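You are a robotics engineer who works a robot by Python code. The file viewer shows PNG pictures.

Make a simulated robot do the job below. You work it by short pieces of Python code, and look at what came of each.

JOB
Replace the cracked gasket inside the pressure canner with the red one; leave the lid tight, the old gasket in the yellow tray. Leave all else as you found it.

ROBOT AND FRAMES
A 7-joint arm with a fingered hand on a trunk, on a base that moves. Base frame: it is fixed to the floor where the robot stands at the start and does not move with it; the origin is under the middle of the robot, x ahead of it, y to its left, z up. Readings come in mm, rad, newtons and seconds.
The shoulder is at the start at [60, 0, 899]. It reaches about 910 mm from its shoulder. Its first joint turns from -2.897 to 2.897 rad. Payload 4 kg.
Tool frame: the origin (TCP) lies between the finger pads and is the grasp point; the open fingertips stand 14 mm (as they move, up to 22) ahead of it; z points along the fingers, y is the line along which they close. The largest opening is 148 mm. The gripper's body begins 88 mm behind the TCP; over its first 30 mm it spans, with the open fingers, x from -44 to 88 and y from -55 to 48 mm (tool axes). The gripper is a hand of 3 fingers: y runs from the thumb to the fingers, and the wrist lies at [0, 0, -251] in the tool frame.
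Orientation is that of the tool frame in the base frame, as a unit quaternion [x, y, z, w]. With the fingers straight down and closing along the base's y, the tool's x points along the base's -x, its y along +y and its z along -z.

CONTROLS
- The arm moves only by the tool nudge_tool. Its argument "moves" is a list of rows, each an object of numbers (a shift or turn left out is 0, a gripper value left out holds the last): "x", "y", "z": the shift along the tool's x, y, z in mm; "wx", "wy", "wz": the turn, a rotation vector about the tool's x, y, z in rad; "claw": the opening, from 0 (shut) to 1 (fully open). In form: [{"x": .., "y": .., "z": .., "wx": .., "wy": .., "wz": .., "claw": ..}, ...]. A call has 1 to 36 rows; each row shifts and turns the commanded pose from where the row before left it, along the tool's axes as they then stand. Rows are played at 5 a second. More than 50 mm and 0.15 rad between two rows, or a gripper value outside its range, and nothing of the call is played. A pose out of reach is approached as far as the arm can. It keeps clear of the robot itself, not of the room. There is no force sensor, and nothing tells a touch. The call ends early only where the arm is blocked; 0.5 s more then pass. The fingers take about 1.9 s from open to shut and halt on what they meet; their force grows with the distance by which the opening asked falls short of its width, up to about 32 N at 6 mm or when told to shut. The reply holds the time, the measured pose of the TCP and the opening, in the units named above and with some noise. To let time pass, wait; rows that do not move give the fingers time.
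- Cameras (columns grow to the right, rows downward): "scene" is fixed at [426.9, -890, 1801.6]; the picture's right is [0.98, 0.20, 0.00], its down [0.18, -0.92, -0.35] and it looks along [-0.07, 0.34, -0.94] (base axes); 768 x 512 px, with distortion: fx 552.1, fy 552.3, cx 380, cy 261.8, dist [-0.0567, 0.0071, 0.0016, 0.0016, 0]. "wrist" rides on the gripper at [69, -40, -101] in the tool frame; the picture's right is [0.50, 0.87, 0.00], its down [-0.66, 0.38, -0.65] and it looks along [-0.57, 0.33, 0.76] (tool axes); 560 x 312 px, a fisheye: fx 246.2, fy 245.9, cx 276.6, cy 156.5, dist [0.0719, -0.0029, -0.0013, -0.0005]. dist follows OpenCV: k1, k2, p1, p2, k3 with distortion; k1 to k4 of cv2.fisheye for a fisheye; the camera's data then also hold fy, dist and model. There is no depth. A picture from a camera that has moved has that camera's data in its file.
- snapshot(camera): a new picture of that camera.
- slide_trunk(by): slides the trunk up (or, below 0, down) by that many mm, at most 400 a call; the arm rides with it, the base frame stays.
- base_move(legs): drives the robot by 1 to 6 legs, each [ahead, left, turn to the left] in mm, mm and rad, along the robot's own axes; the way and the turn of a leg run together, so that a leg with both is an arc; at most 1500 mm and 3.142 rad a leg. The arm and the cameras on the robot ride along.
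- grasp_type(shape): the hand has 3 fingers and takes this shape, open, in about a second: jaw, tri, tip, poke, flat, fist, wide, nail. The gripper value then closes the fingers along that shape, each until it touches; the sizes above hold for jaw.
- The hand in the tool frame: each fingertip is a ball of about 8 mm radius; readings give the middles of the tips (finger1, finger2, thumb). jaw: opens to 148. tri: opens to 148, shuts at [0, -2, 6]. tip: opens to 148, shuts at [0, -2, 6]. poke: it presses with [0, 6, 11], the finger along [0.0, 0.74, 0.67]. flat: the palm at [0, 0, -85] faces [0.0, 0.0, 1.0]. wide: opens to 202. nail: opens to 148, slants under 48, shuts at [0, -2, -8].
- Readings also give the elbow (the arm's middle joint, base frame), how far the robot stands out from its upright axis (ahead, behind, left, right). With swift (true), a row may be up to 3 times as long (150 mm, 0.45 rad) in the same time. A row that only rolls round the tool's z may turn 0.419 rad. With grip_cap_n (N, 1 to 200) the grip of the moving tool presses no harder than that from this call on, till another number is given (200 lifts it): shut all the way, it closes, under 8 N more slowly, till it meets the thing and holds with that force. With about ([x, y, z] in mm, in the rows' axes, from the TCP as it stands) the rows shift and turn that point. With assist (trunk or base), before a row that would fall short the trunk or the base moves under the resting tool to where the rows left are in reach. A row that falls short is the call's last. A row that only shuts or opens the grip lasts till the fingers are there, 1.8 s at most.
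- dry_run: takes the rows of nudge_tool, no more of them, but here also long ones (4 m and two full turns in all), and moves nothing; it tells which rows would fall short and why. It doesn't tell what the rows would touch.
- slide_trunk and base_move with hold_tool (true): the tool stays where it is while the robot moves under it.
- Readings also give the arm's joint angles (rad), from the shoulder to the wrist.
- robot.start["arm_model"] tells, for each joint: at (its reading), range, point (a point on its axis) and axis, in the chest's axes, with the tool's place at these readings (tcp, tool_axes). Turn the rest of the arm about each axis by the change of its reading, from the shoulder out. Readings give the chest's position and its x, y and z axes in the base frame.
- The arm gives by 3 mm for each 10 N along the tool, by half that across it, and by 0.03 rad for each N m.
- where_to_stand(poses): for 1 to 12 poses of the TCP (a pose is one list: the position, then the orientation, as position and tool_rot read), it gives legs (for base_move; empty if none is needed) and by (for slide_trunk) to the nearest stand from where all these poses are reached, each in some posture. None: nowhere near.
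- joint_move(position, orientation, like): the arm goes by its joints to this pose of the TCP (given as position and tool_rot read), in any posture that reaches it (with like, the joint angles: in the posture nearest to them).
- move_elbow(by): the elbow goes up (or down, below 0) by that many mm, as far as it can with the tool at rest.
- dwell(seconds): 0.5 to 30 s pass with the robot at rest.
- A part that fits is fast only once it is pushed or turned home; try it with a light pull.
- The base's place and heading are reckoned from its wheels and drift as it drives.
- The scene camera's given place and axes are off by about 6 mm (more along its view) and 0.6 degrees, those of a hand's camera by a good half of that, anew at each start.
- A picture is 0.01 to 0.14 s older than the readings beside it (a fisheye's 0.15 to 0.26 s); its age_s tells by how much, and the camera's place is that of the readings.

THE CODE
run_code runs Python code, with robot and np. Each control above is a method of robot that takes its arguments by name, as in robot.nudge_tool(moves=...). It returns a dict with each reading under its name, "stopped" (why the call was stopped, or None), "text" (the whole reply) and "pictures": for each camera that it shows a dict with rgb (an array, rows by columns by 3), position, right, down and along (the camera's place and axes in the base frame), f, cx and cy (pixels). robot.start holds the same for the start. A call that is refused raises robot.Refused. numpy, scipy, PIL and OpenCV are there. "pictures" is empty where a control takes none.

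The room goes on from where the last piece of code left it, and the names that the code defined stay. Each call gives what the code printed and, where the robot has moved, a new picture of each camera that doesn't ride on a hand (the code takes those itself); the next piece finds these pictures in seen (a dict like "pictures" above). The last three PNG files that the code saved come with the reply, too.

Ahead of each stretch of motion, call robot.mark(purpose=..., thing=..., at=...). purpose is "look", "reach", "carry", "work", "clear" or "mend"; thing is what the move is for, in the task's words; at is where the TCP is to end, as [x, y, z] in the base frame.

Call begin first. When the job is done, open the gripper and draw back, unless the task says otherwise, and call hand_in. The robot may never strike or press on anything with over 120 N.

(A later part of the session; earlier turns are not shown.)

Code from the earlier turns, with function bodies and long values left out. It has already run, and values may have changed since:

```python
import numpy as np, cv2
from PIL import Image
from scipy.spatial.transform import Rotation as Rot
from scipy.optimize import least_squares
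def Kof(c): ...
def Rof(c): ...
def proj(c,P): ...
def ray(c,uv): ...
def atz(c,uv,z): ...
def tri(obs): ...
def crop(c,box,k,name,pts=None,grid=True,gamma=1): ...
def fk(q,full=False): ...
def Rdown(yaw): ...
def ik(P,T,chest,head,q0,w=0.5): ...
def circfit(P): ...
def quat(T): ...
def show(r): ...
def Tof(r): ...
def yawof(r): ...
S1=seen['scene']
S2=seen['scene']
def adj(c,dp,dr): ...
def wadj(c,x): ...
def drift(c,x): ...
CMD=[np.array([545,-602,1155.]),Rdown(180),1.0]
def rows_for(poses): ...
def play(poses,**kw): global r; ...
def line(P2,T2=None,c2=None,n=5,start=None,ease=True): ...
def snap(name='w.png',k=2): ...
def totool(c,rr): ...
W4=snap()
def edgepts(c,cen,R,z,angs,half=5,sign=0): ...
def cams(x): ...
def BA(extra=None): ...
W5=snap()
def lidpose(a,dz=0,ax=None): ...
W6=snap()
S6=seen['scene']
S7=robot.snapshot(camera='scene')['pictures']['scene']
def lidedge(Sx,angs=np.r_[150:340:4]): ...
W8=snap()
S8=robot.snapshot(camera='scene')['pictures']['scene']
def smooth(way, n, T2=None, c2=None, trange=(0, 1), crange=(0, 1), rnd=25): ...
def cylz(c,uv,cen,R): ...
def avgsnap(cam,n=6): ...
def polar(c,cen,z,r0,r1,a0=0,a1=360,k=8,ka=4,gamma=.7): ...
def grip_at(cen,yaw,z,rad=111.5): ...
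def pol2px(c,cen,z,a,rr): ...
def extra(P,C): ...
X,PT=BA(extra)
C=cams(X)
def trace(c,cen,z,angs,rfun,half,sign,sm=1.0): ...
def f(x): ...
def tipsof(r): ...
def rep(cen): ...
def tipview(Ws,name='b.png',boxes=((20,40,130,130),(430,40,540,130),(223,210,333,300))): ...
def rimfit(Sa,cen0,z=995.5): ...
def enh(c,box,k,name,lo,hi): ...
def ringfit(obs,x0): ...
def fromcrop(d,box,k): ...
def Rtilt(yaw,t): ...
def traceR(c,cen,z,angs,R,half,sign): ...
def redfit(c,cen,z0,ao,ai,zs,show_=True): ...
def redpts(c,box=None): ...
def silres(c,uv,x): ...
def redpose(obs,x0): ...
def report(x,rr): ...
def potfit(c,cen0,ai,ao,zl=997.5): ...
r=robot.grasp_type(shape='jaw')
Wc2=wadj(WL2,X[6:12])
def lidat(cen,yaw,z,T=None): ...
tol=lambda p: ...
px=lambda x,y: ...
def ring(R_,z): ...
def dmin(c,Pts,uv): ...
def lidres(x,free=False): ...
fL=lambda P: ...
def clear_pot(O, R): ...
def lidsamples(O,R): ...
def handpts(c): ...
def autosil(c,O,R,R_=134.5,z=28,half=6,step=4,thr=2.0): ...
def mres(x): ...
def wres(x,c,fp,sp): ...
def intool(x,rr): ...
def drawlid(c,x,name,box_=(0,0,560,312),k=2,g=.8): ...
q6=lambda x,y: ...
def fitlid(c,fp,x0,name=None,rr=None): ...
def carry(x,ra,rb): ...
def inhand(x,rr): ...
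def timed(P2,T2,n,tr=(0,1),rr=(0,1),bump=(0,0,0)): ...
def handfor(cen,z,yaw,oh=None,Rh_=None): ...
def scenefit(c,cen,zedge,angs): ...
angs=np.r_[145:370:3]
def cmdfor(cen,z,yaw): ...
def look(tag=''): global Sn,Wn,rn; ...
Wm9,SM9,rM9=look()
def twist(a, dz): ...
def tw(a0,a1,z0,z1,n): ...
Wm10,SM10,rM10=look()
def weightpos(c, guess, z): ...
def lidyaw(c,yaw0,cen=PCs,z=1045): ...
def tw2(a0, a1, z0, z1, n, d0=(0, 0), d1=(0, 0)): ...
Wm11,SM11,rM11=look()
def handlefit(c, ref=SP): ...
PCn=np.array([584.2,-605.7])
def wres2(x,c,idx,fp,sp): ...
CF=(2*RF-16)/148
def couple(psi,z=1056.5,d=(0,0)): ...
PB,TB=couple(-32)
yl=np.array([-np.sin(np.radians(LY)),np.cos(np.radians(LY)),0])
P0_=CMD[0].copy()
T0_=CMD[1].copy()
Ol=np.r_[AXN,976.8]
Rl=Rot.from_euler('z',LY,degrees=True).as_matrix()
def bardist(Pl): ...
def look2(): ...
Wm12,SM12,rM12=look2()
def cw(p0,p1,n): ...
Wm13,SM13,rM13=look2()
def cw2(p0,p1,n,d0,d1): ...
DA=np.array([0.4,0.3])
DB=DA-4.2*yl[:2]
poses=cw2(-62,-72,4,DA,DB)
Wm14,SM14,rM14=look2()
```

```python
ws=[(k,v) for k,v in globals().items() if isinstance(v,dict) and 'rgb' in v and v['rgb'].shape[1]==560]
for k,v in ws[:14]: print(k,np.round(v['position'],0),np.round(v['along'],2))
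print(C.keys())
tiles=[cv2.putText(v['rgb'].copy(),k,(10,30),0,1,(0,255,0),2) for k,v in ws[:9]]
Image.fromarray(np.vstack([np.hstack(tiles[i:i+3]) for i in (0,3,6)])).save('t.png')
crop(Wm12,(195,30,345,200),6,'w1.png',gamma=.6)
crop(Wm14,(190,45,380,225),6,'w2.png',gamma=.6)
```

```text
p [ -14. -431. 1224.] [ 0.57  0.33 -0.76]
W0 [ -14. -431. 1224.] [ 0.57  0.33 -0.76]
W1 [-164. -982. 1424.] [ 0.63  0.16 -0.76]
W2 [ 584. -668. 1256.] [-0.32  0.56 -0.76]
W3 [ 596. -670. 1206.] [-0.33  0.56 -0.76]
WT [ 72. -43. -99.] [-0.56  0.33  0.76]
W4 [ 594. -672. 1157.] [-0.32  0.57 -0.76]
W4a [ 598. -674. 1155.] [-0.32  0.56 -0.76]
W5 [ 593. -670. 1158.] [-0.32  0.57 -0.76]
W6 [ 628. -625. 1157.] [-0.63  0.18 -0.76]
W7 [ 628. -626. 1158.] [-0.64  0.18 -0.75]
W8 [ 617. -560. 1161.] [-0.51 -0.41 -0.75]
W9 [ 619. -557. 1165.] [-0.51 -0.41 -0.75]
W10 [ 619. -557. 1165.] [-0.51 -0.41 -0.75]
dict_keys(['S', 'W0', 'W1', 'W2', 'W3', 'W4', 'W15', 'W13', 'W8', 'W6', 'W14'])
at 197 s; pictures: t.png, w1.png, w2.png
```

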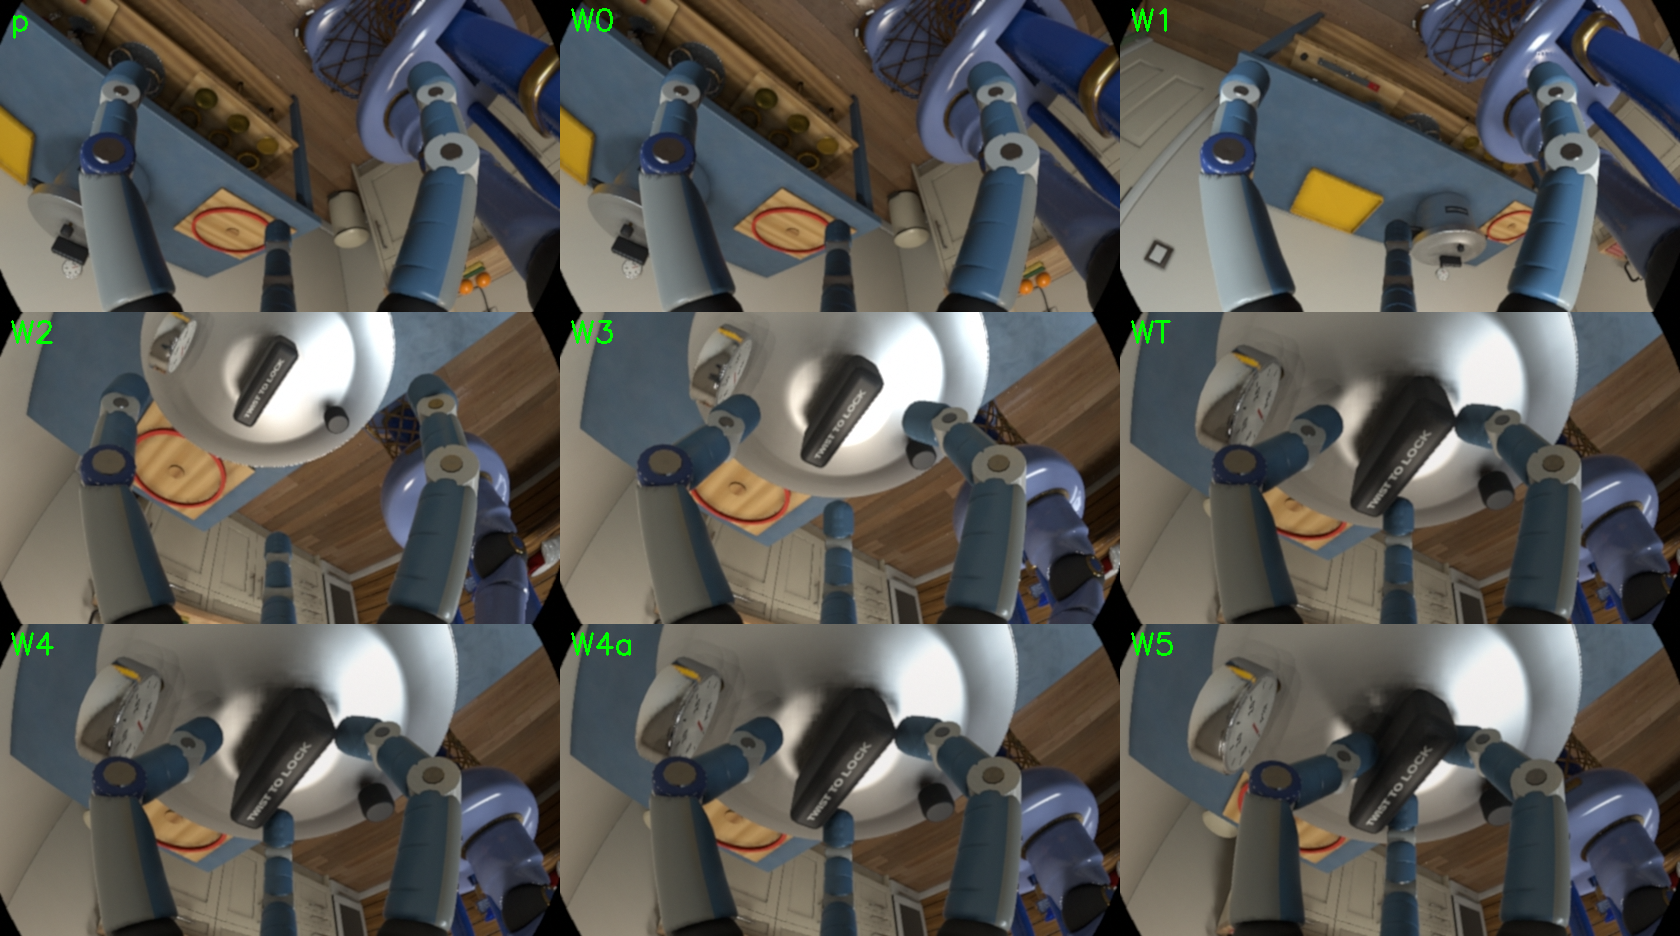

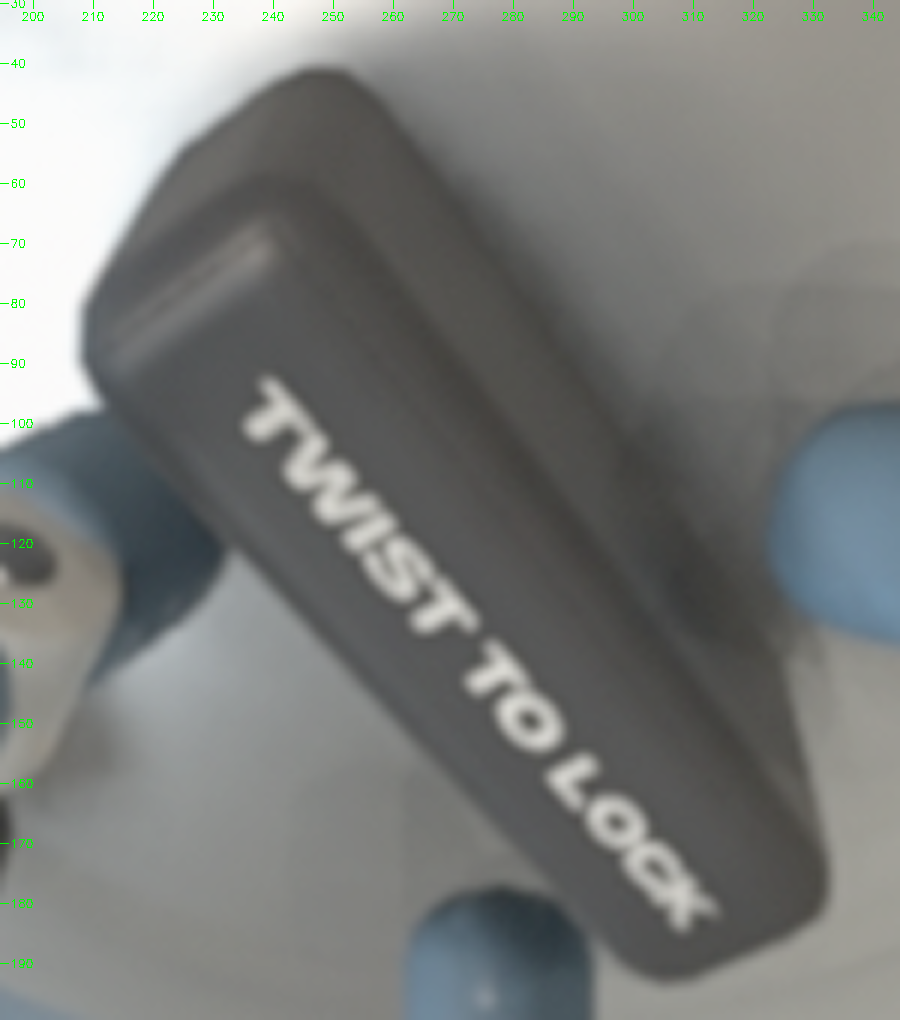

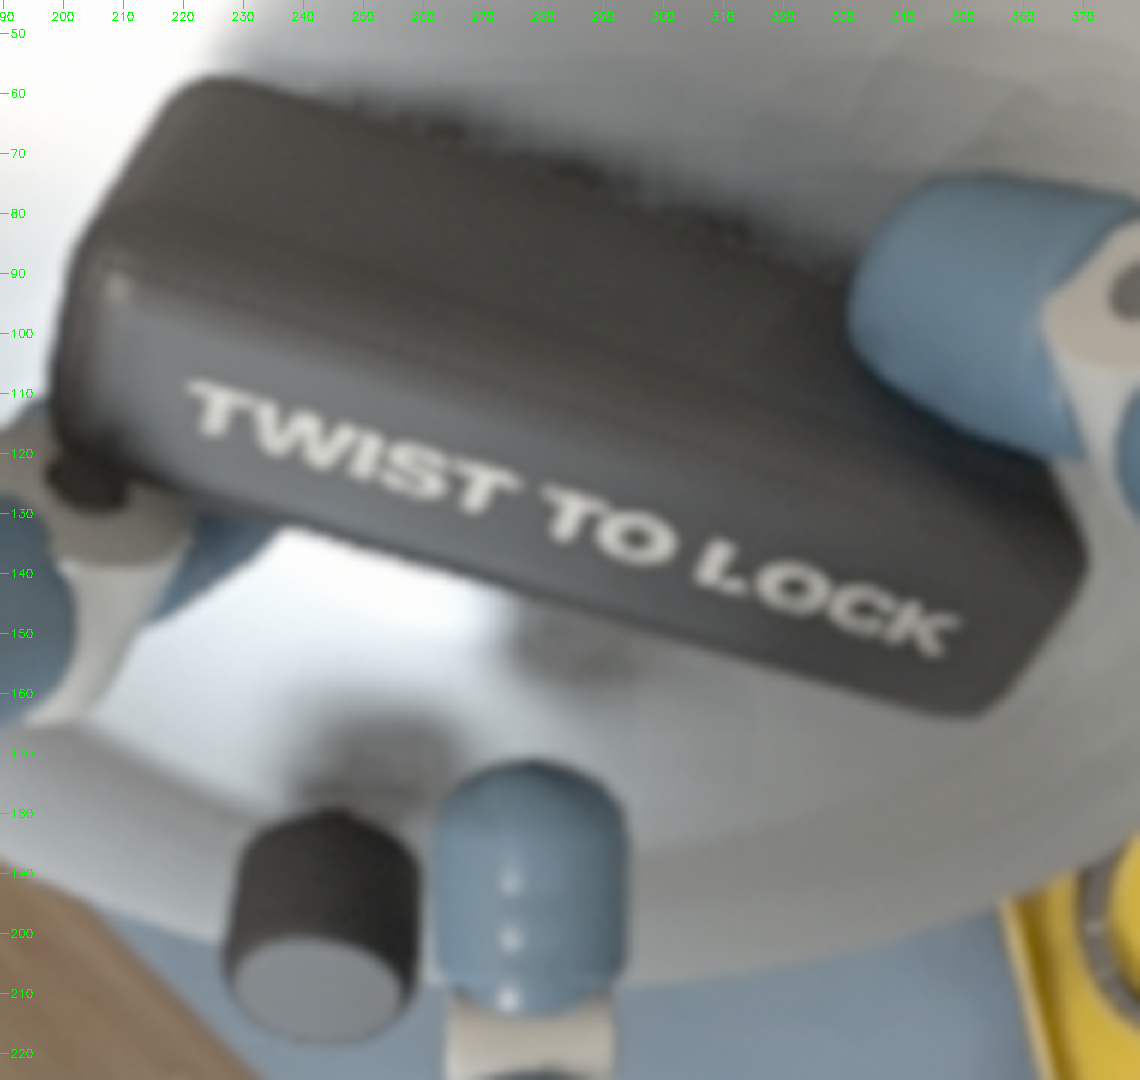

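```python
from scipy.ndimage import map_coordinates,gaussian_filter
gx,gy=np.meshgrid(np.arange(-32,32.01,.25),np.arange(-4,4.01,.25))
def rect(c,x,s):
    R=Rot.from_euler('z',x[3]).as_matrix();P=np.c_[gx.ravel(),gy.ravel(),np.full(gx.size,92.)]@R.T+x[:3];uv=proj(c,P)
    I=map_coordinates(c['rgb'].astype(np.float32).mean(2),[uv[:,1],uv[:,0]],order=1).reshape(gx.shape)
    I=gaussian_filter(I,s)-gaussian_filter(I,12);return I/I.std()
xr=np.r_[376.95,-863.21,815,np.radians(17.99)]
def textfit(c,x0):
    x=np.array(x0,float)
    best=None
    t=rect(Wc2,xr,4)
    for dx in (-4,-2,0,2,4):
        for dy in (-4,-2,0,2,4):
            xx=x+[dx,dy,0,0];sc=(rect(c,xx,4)*t).mean()
            if best is None or sc>best[0]: best=(sc,xx)
    x=best[1]
    for s in (5,3,2):
        t=rect(Wc2,xr,s);o=least_squares(lambda d:(rect(c,x+d*[1,1,1,.02],s)-t).ravel(),np.zeros(4),diff_step=None,jac='3-point',x_scale=1,method='trf') if False else None
        for it in range(12):
            f0=(rect(c,x,s)-t).ravel();J=np.array([((rect(c,x+d,s)-rect(c,x-d,s)).ravel())/2 for d in np.diag([.1,.1,.1,.002])]).T
            x=x-np.linalg.lstsq(J,f0,rcond=None)[0]*[.1,.1,.1,.002]
    return np.r_[x[:3],np.degrees(x[3])].round(2),round(float((rect(c,x,2)*rect(Wc2,xr,2)).mean()),3)
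wa=lambda w:wadj(w,X[6:12])
for nm,c,x0 in [('start W4',wa(W4),[558.5,-602,975,np.radians(-89)]),('start W5',wa(W5),[558.5,-602,975,np.radians(-89)]),('45deg W6',wa(W6),[558.5,-602,976.5,np.radians(-44)]),('W8',wa(W8),[558.5,-602,979,np.radians(10)]),
                ('set down',Wm9,[581.2,-609.6,980.5,.6]),('77deg',Wm10,[579.9,-606.2,978,-.75]),('12',Wm12,[583,-605.4,976.8,np.radians(-57)]),('13',Wm13,[583,-605.4,976.8,np.radians(-59)]),('14',Wm14,[584,-604,976.8,np.radians(-60.5)])]:
    print(nm,textfit(c,x0))
```

```text
start W4 (array([ 558.95, -601.22,  972.45,  -90.24]), 0.97)
start W5 (array([ 558.44, -600.23,  977.16,  -90.43]), 0.969)
45deg W6 (array([ 556.93, -600.03,  977.52,  -46.15]), 0.982)
W8 (array([ 557.27, -601.62,  982.56,   12.69]), 0.976)
set down (array([ 580.87, -609.86,  981.01,   33.55]), 0.955)
77deg (array([ 579.65, -606.54,  978.04,  -42.36]), 0.968)
12 (array([ 581.64, -605.13,  977.23,  -57.57]), 0.982)
13 (array([ 581.45, -605.16,  977.4 ,  -59.02]), 0.983)
14 (array([ 583.38, -602.78,  977.67,  -60.31]), 0.98)
at 197 s; pictures: none, as the robot has not moved
```

```python
AXN=np.array([585.0,-603.9])
Pm,Tm=couple(-48)
P0_,T0_=CMD[0].copy(),CMD[1].copy()
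poses=line(Pm+[0,0,2],Tm,None,4)
sv=list(CMD);CMD[:]=[poses[-1][0],poses[-1][1],CF]
END=np.array([420,-560,1200.])
poses+=smooth([Pm+[0,0,95],END],14,None,1.0,crange=(0.38,1.0),rnd=30)
CMD[:]=sv
Ol=np.r_[AXN,977.2];Rl=Rot.from_euler('z',-60.3,degrees=True).as_matrix();LSa=lidsamples(Ol,Rl)
print([(int(p_[0][2]),int(np.linalg.norm((handpts(p_[2] or CF)@p_[1].T+p_[0])[:,None]-LSa[-54:][None],axis=2).min()),round(float((bardist(((handpts(p_[2] or CF)@p_[1].T+p_[0])[[0,4,8]]-Ol)@Rl)-8).min()),1)) for p_ in poses])
rows,end=rows_for(poses);d=robot.dry_run(moves=rows);print(d['text'])
if 'every row is in reach' in d['text']:
    robot.mark(purpose='clear',thing='canner lid',at=[float(v) for v in END])
    play(poses+[(poses[-1][0],poses[-1][1],None)])
    Wm15,SM15,rM15=look2()
    print(handlefit(SM15),lidyaw(SM15,-60,np.array([585.4,-604.2]),1043),scenefit(SM15,PCn,1006,np.r_[0:360:3]))
    a=np.hstack([cv2.resize(C['S']['rgb'][40:512,380:768],None,fx=2,fy=2,interpolation=cv2.INTER_CUBIC),cv2.resize(SM15['rgb'][40:512,380:768],None,fx=2,fy=2,interpolation=cv2.INTER_CUBIC)]);Image.fromarray(a).save('cmp.png')
```

```text
[(1056, 24, -8.0), (1057, 31, -5.1), (1058, 35, -0.5), (1058, 31, 2.4), (1066, 35, 2.4), (1079, 38, 3.2), (1096, 44, 16.1), (1118, 53, 36.1), (1139, 66, 56.5), (1154, 79, 71.4), (1163, 91, 79.8), (1170, 106, 87.1), (1177, 119, 94.4), (1183, 132, 103.6), (1189, 146, 113.7), (1194, 156, 122.9), (1197, 162, 129.8), (1200, 166, 133.2)]
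every row is in reach
fingertips at the last pose, as now bent (base frame): [[461.0, -542.0, 1193.0], [412.0, -584.0, 1195.0], [400.0, -538.0, 1194.0]]
{'time_s': 201.1, 'position': [419.9, -559.5, 1199.3], 'width': 140.0, 'joint angles': [-0.709, 0.12, -0.421, 1.504, 0.051, 1.527, 0.857], 'stopped': None} yaw -48.16 tilt [0. 0.]
  err [-0.1  0.5 -0.7] rot err deg [ 0.    0.   -0.16]
(array([ 573.84, -758.09]), -2.22) (np.float64(-60.69), np.float64(81.74)) (array([ 586.21, -603.4 ,  133.83]), np.float64(0.44), 120)
at 201 s; pictures: scene, w.png, s1.png, cmp.png
```

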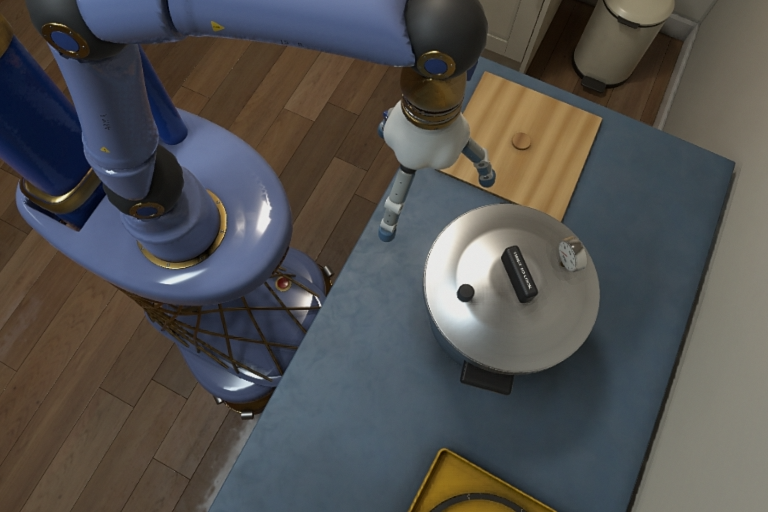

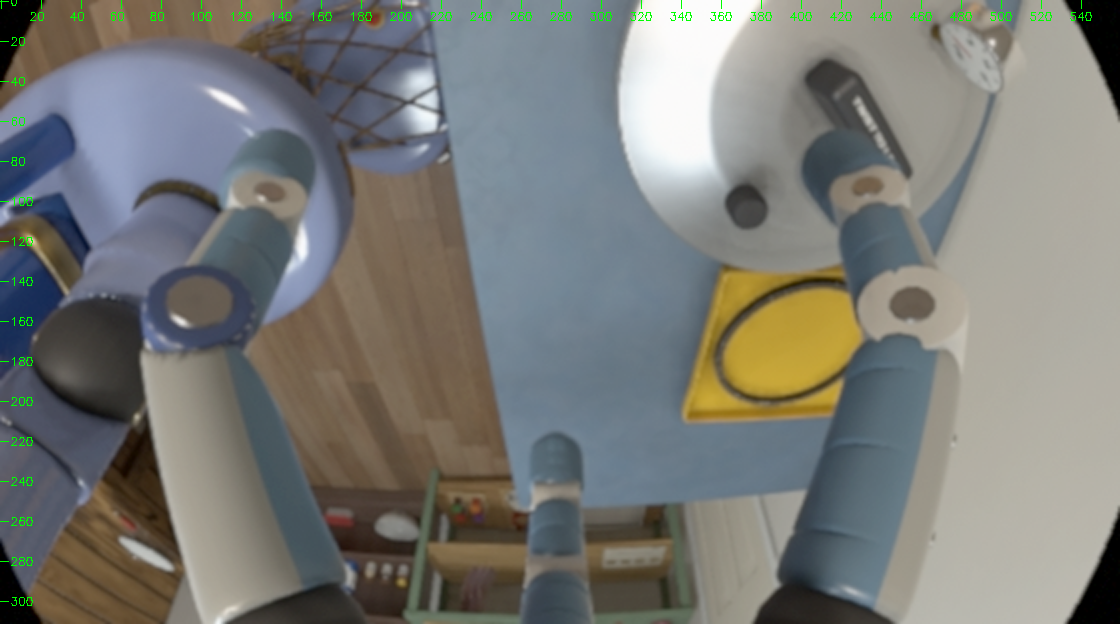

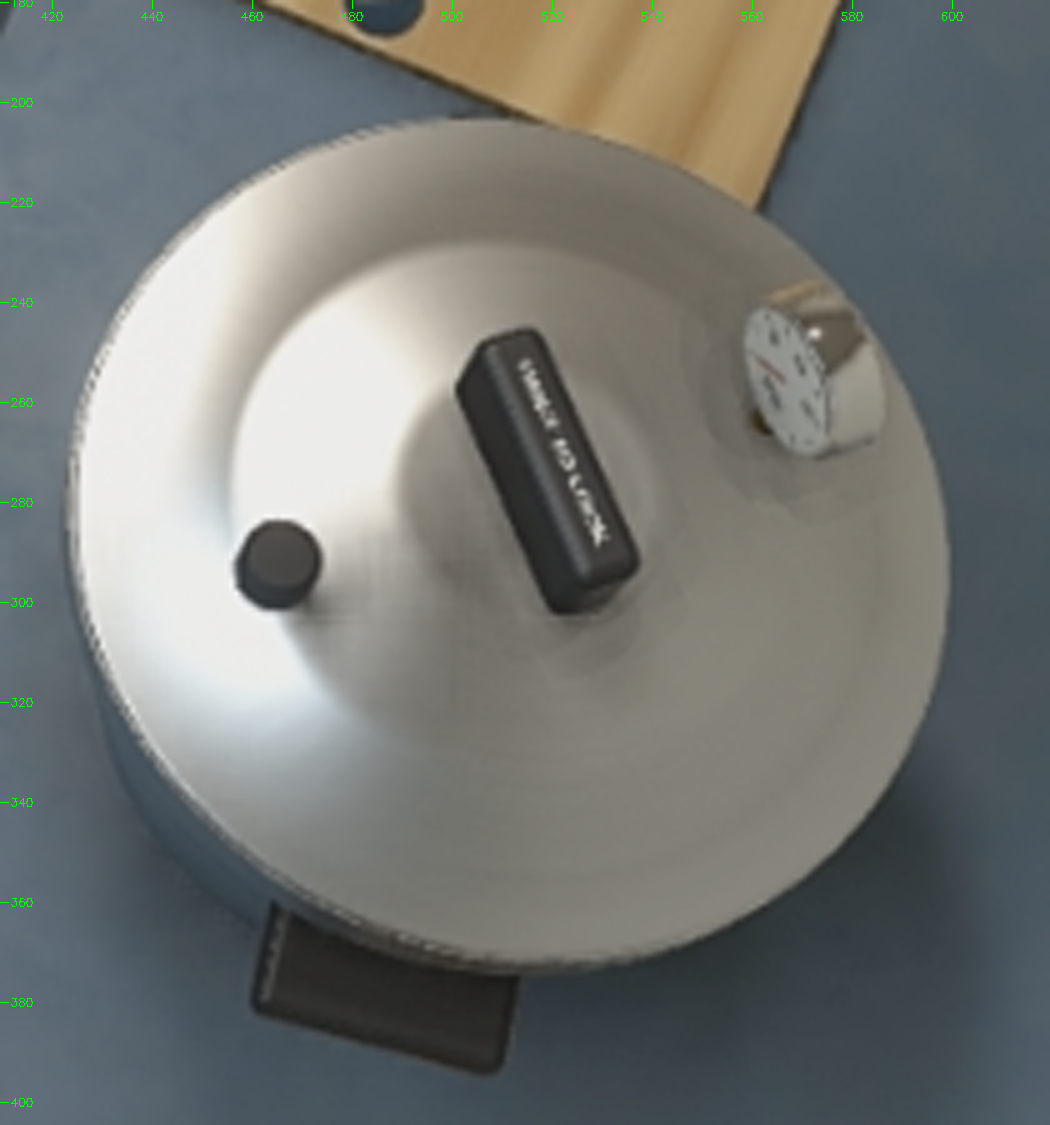

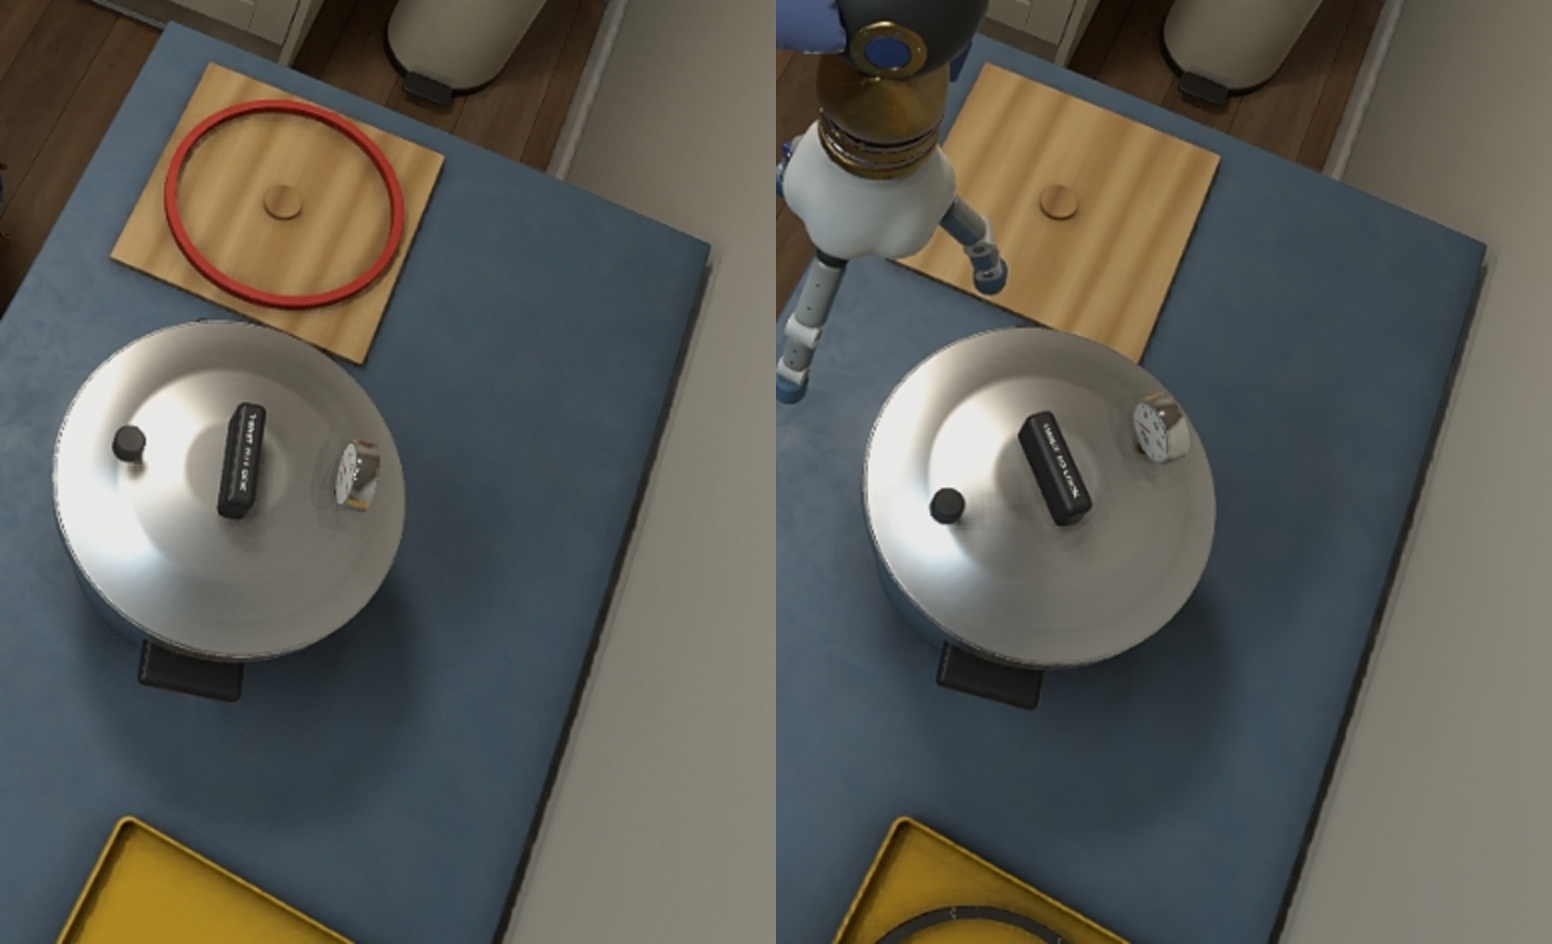

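```python
from scipy.ndimage import gaussian_filter1d
def sc(c): o=dict(C['S']);o['rgb']=c['rgb'];return o
def lineedge(c,p0,dirv,nrm,ts,z,sign,half=4):
    g=c['rgb'].astype(np.float32).mean(2);out=[]
    for t in ts:
        ss=np.arange(-half,half,.05);P=np.array(p0)+t*dirv+ss[:,None]*nrm;uv=proj(c,np.c_[P,np.full(len(P),z)])
        I=map_coordinates(g,[uv[:,1],uv[:,0]],order=3);gr=sign*gaussian_filter1d(I,12,order=1,mode='nearest');out.append(P[gr.argmax()])
    return np.array(out)
def handleline(c,cen,yaw):
    for it in range(2):
        a=np.radians(yaw);d=np.array([np.cos(a),np.sin(a)]);n=np.array([d[1],-d[0]])
        E=lineedge(c,np.array(cen)+157*n,d,n,np.arange(-28,28.1,1),950,1,half=6)
        k=np.polyfit(E[:,0]-cen[0],E[:,1],1);yaw=np.degrees(np.arctan(k[0]))
    return k[1]+0,yaw   # y of the edge at x=cen[0], and its direction
def faredge(c,cen,angs_):
    cen=np.array(cen,float)
    for h in (5,2.5):
        e=trace(c,cen,1006,angs_,lambda a:134.3,h,-1);P=atz(c,e,1006)[:,:2]
        o=least_squares(lambda x:np.hypot(*(P-x[:2]).T)-134.3,cen,loss='cauchy',f_scale=.3);cen=o.x
    return cen
def ringfit(c,cen,R_,z,angs_,sign):
    cen=np.array(cen,float)
    for h in (5,3):
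        e=trace(c,cen,z,angs_,lambda a:R_,h,sign);P=atz(c,e,z)[:,:2]
        o=least_squares(lambda x:np.hypot(*(P-x[:2]).T)-x[2],[*cen,R_],loss='cauchy',f_scale=.3);cen=o.x[:2]
    return o.x
pics=[('start',C['S'],(558.5,-602.3),2),('S1',sc(S1),(558.5,-602.3),2),('S2',sc(S2),(558.5,-602.3),2),('S6',sc(S6),(558.5,-602.3),2),('S7',sc(S7),(558.5,-602.3),2),('S8',sc(S8),(558.5,-602.3),2),('set',SM9,(581.4,-607.5),1),('77',SM10,(581.4,-607.5),1),('11',SM11,(584.2,-605.7),-1),('12',SM12,(584.2,-605.7),-1),('14',SM14,(585.6,-604),-2),('now',SM15,(585.6,-604),-2)]
for nm,c,cen,yw in pics:
    ye,ya=handleline(c,cen,yw);out=[]
    for an in (np.r_[-60:22:2],np.r_[-60:22:2,110:160:2]):
        ce=faredge(c,cen,an);a=np.radians(ya);out.append(round(float((ce[1]-(ye+np.tan(a)*(ce[0]-cen[0])))*np.cos(a)),2))
    print(nm,'handle yaw %.2f'%ya,ce.round(2),out)
crop(C['S'],(450,185,540,225),10,'a.png',gamma=.7);crop(SM15,(468,187,558,227),10,'b.png',gamma=.7)
```

```text
start handle yaw -0.48 [ 558.82 -603.12] [156.73, 156.86]
S1 handle yaw -0.32 [ 558.84 -603.14] [156.74, 156.83]
S2 handle yaw -0.41 [ 558.85 -603.03] [156.84, 156.99]
S6 handle yaw -0.41 [ 559.31 -602.72] [157.23, 157.29]
S7 handle yaw -0.43 [ 559.29 -602.82] [157.13, 157.22]
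S8 handle yaw -0.42 [ 559.88 -601.99] [157.72, 158.04]
set handle yaw -1.01 [ 583.07 -606.52] [157.87, 157.92]
77 handle yaw -0.95 [ 582.26 -607.35] [157.12, 157.05]
11 handle yaw -2.53 [ 584.2  -605.65] [156.93, 156.85]
12 handle yaw -2.50 [ 584.25 -605.7 ] [156.93, 156.82]
14 handle yaw -3.98 [ 585.39 -604.  ] [156.85, 156.61]
now handle yaw -4.01 [ 585.47 -603.97] [156.8, 156.65]
at 201 s; pictures: a.png, b.png
```

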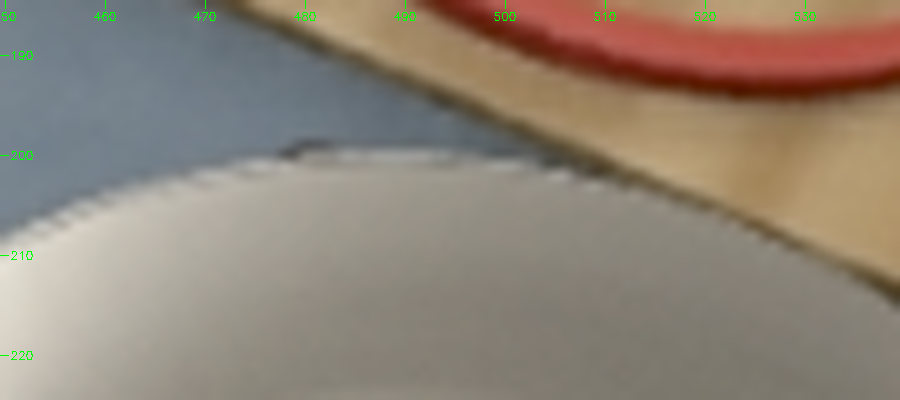

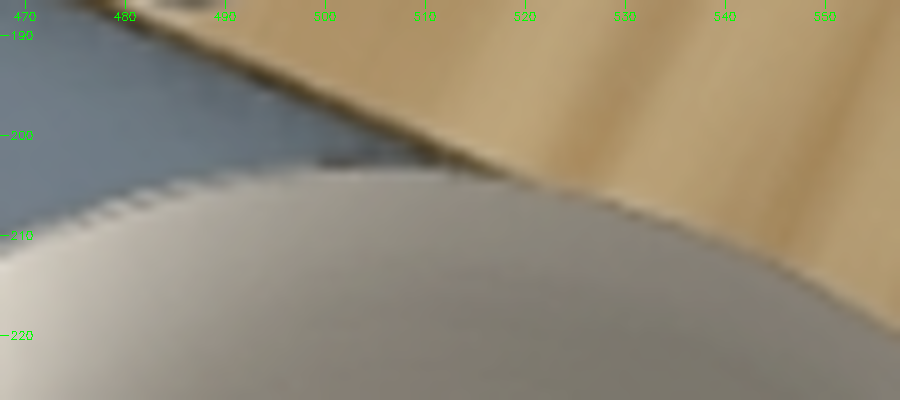

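Request:
hand_in()

```text
Handed in.
```

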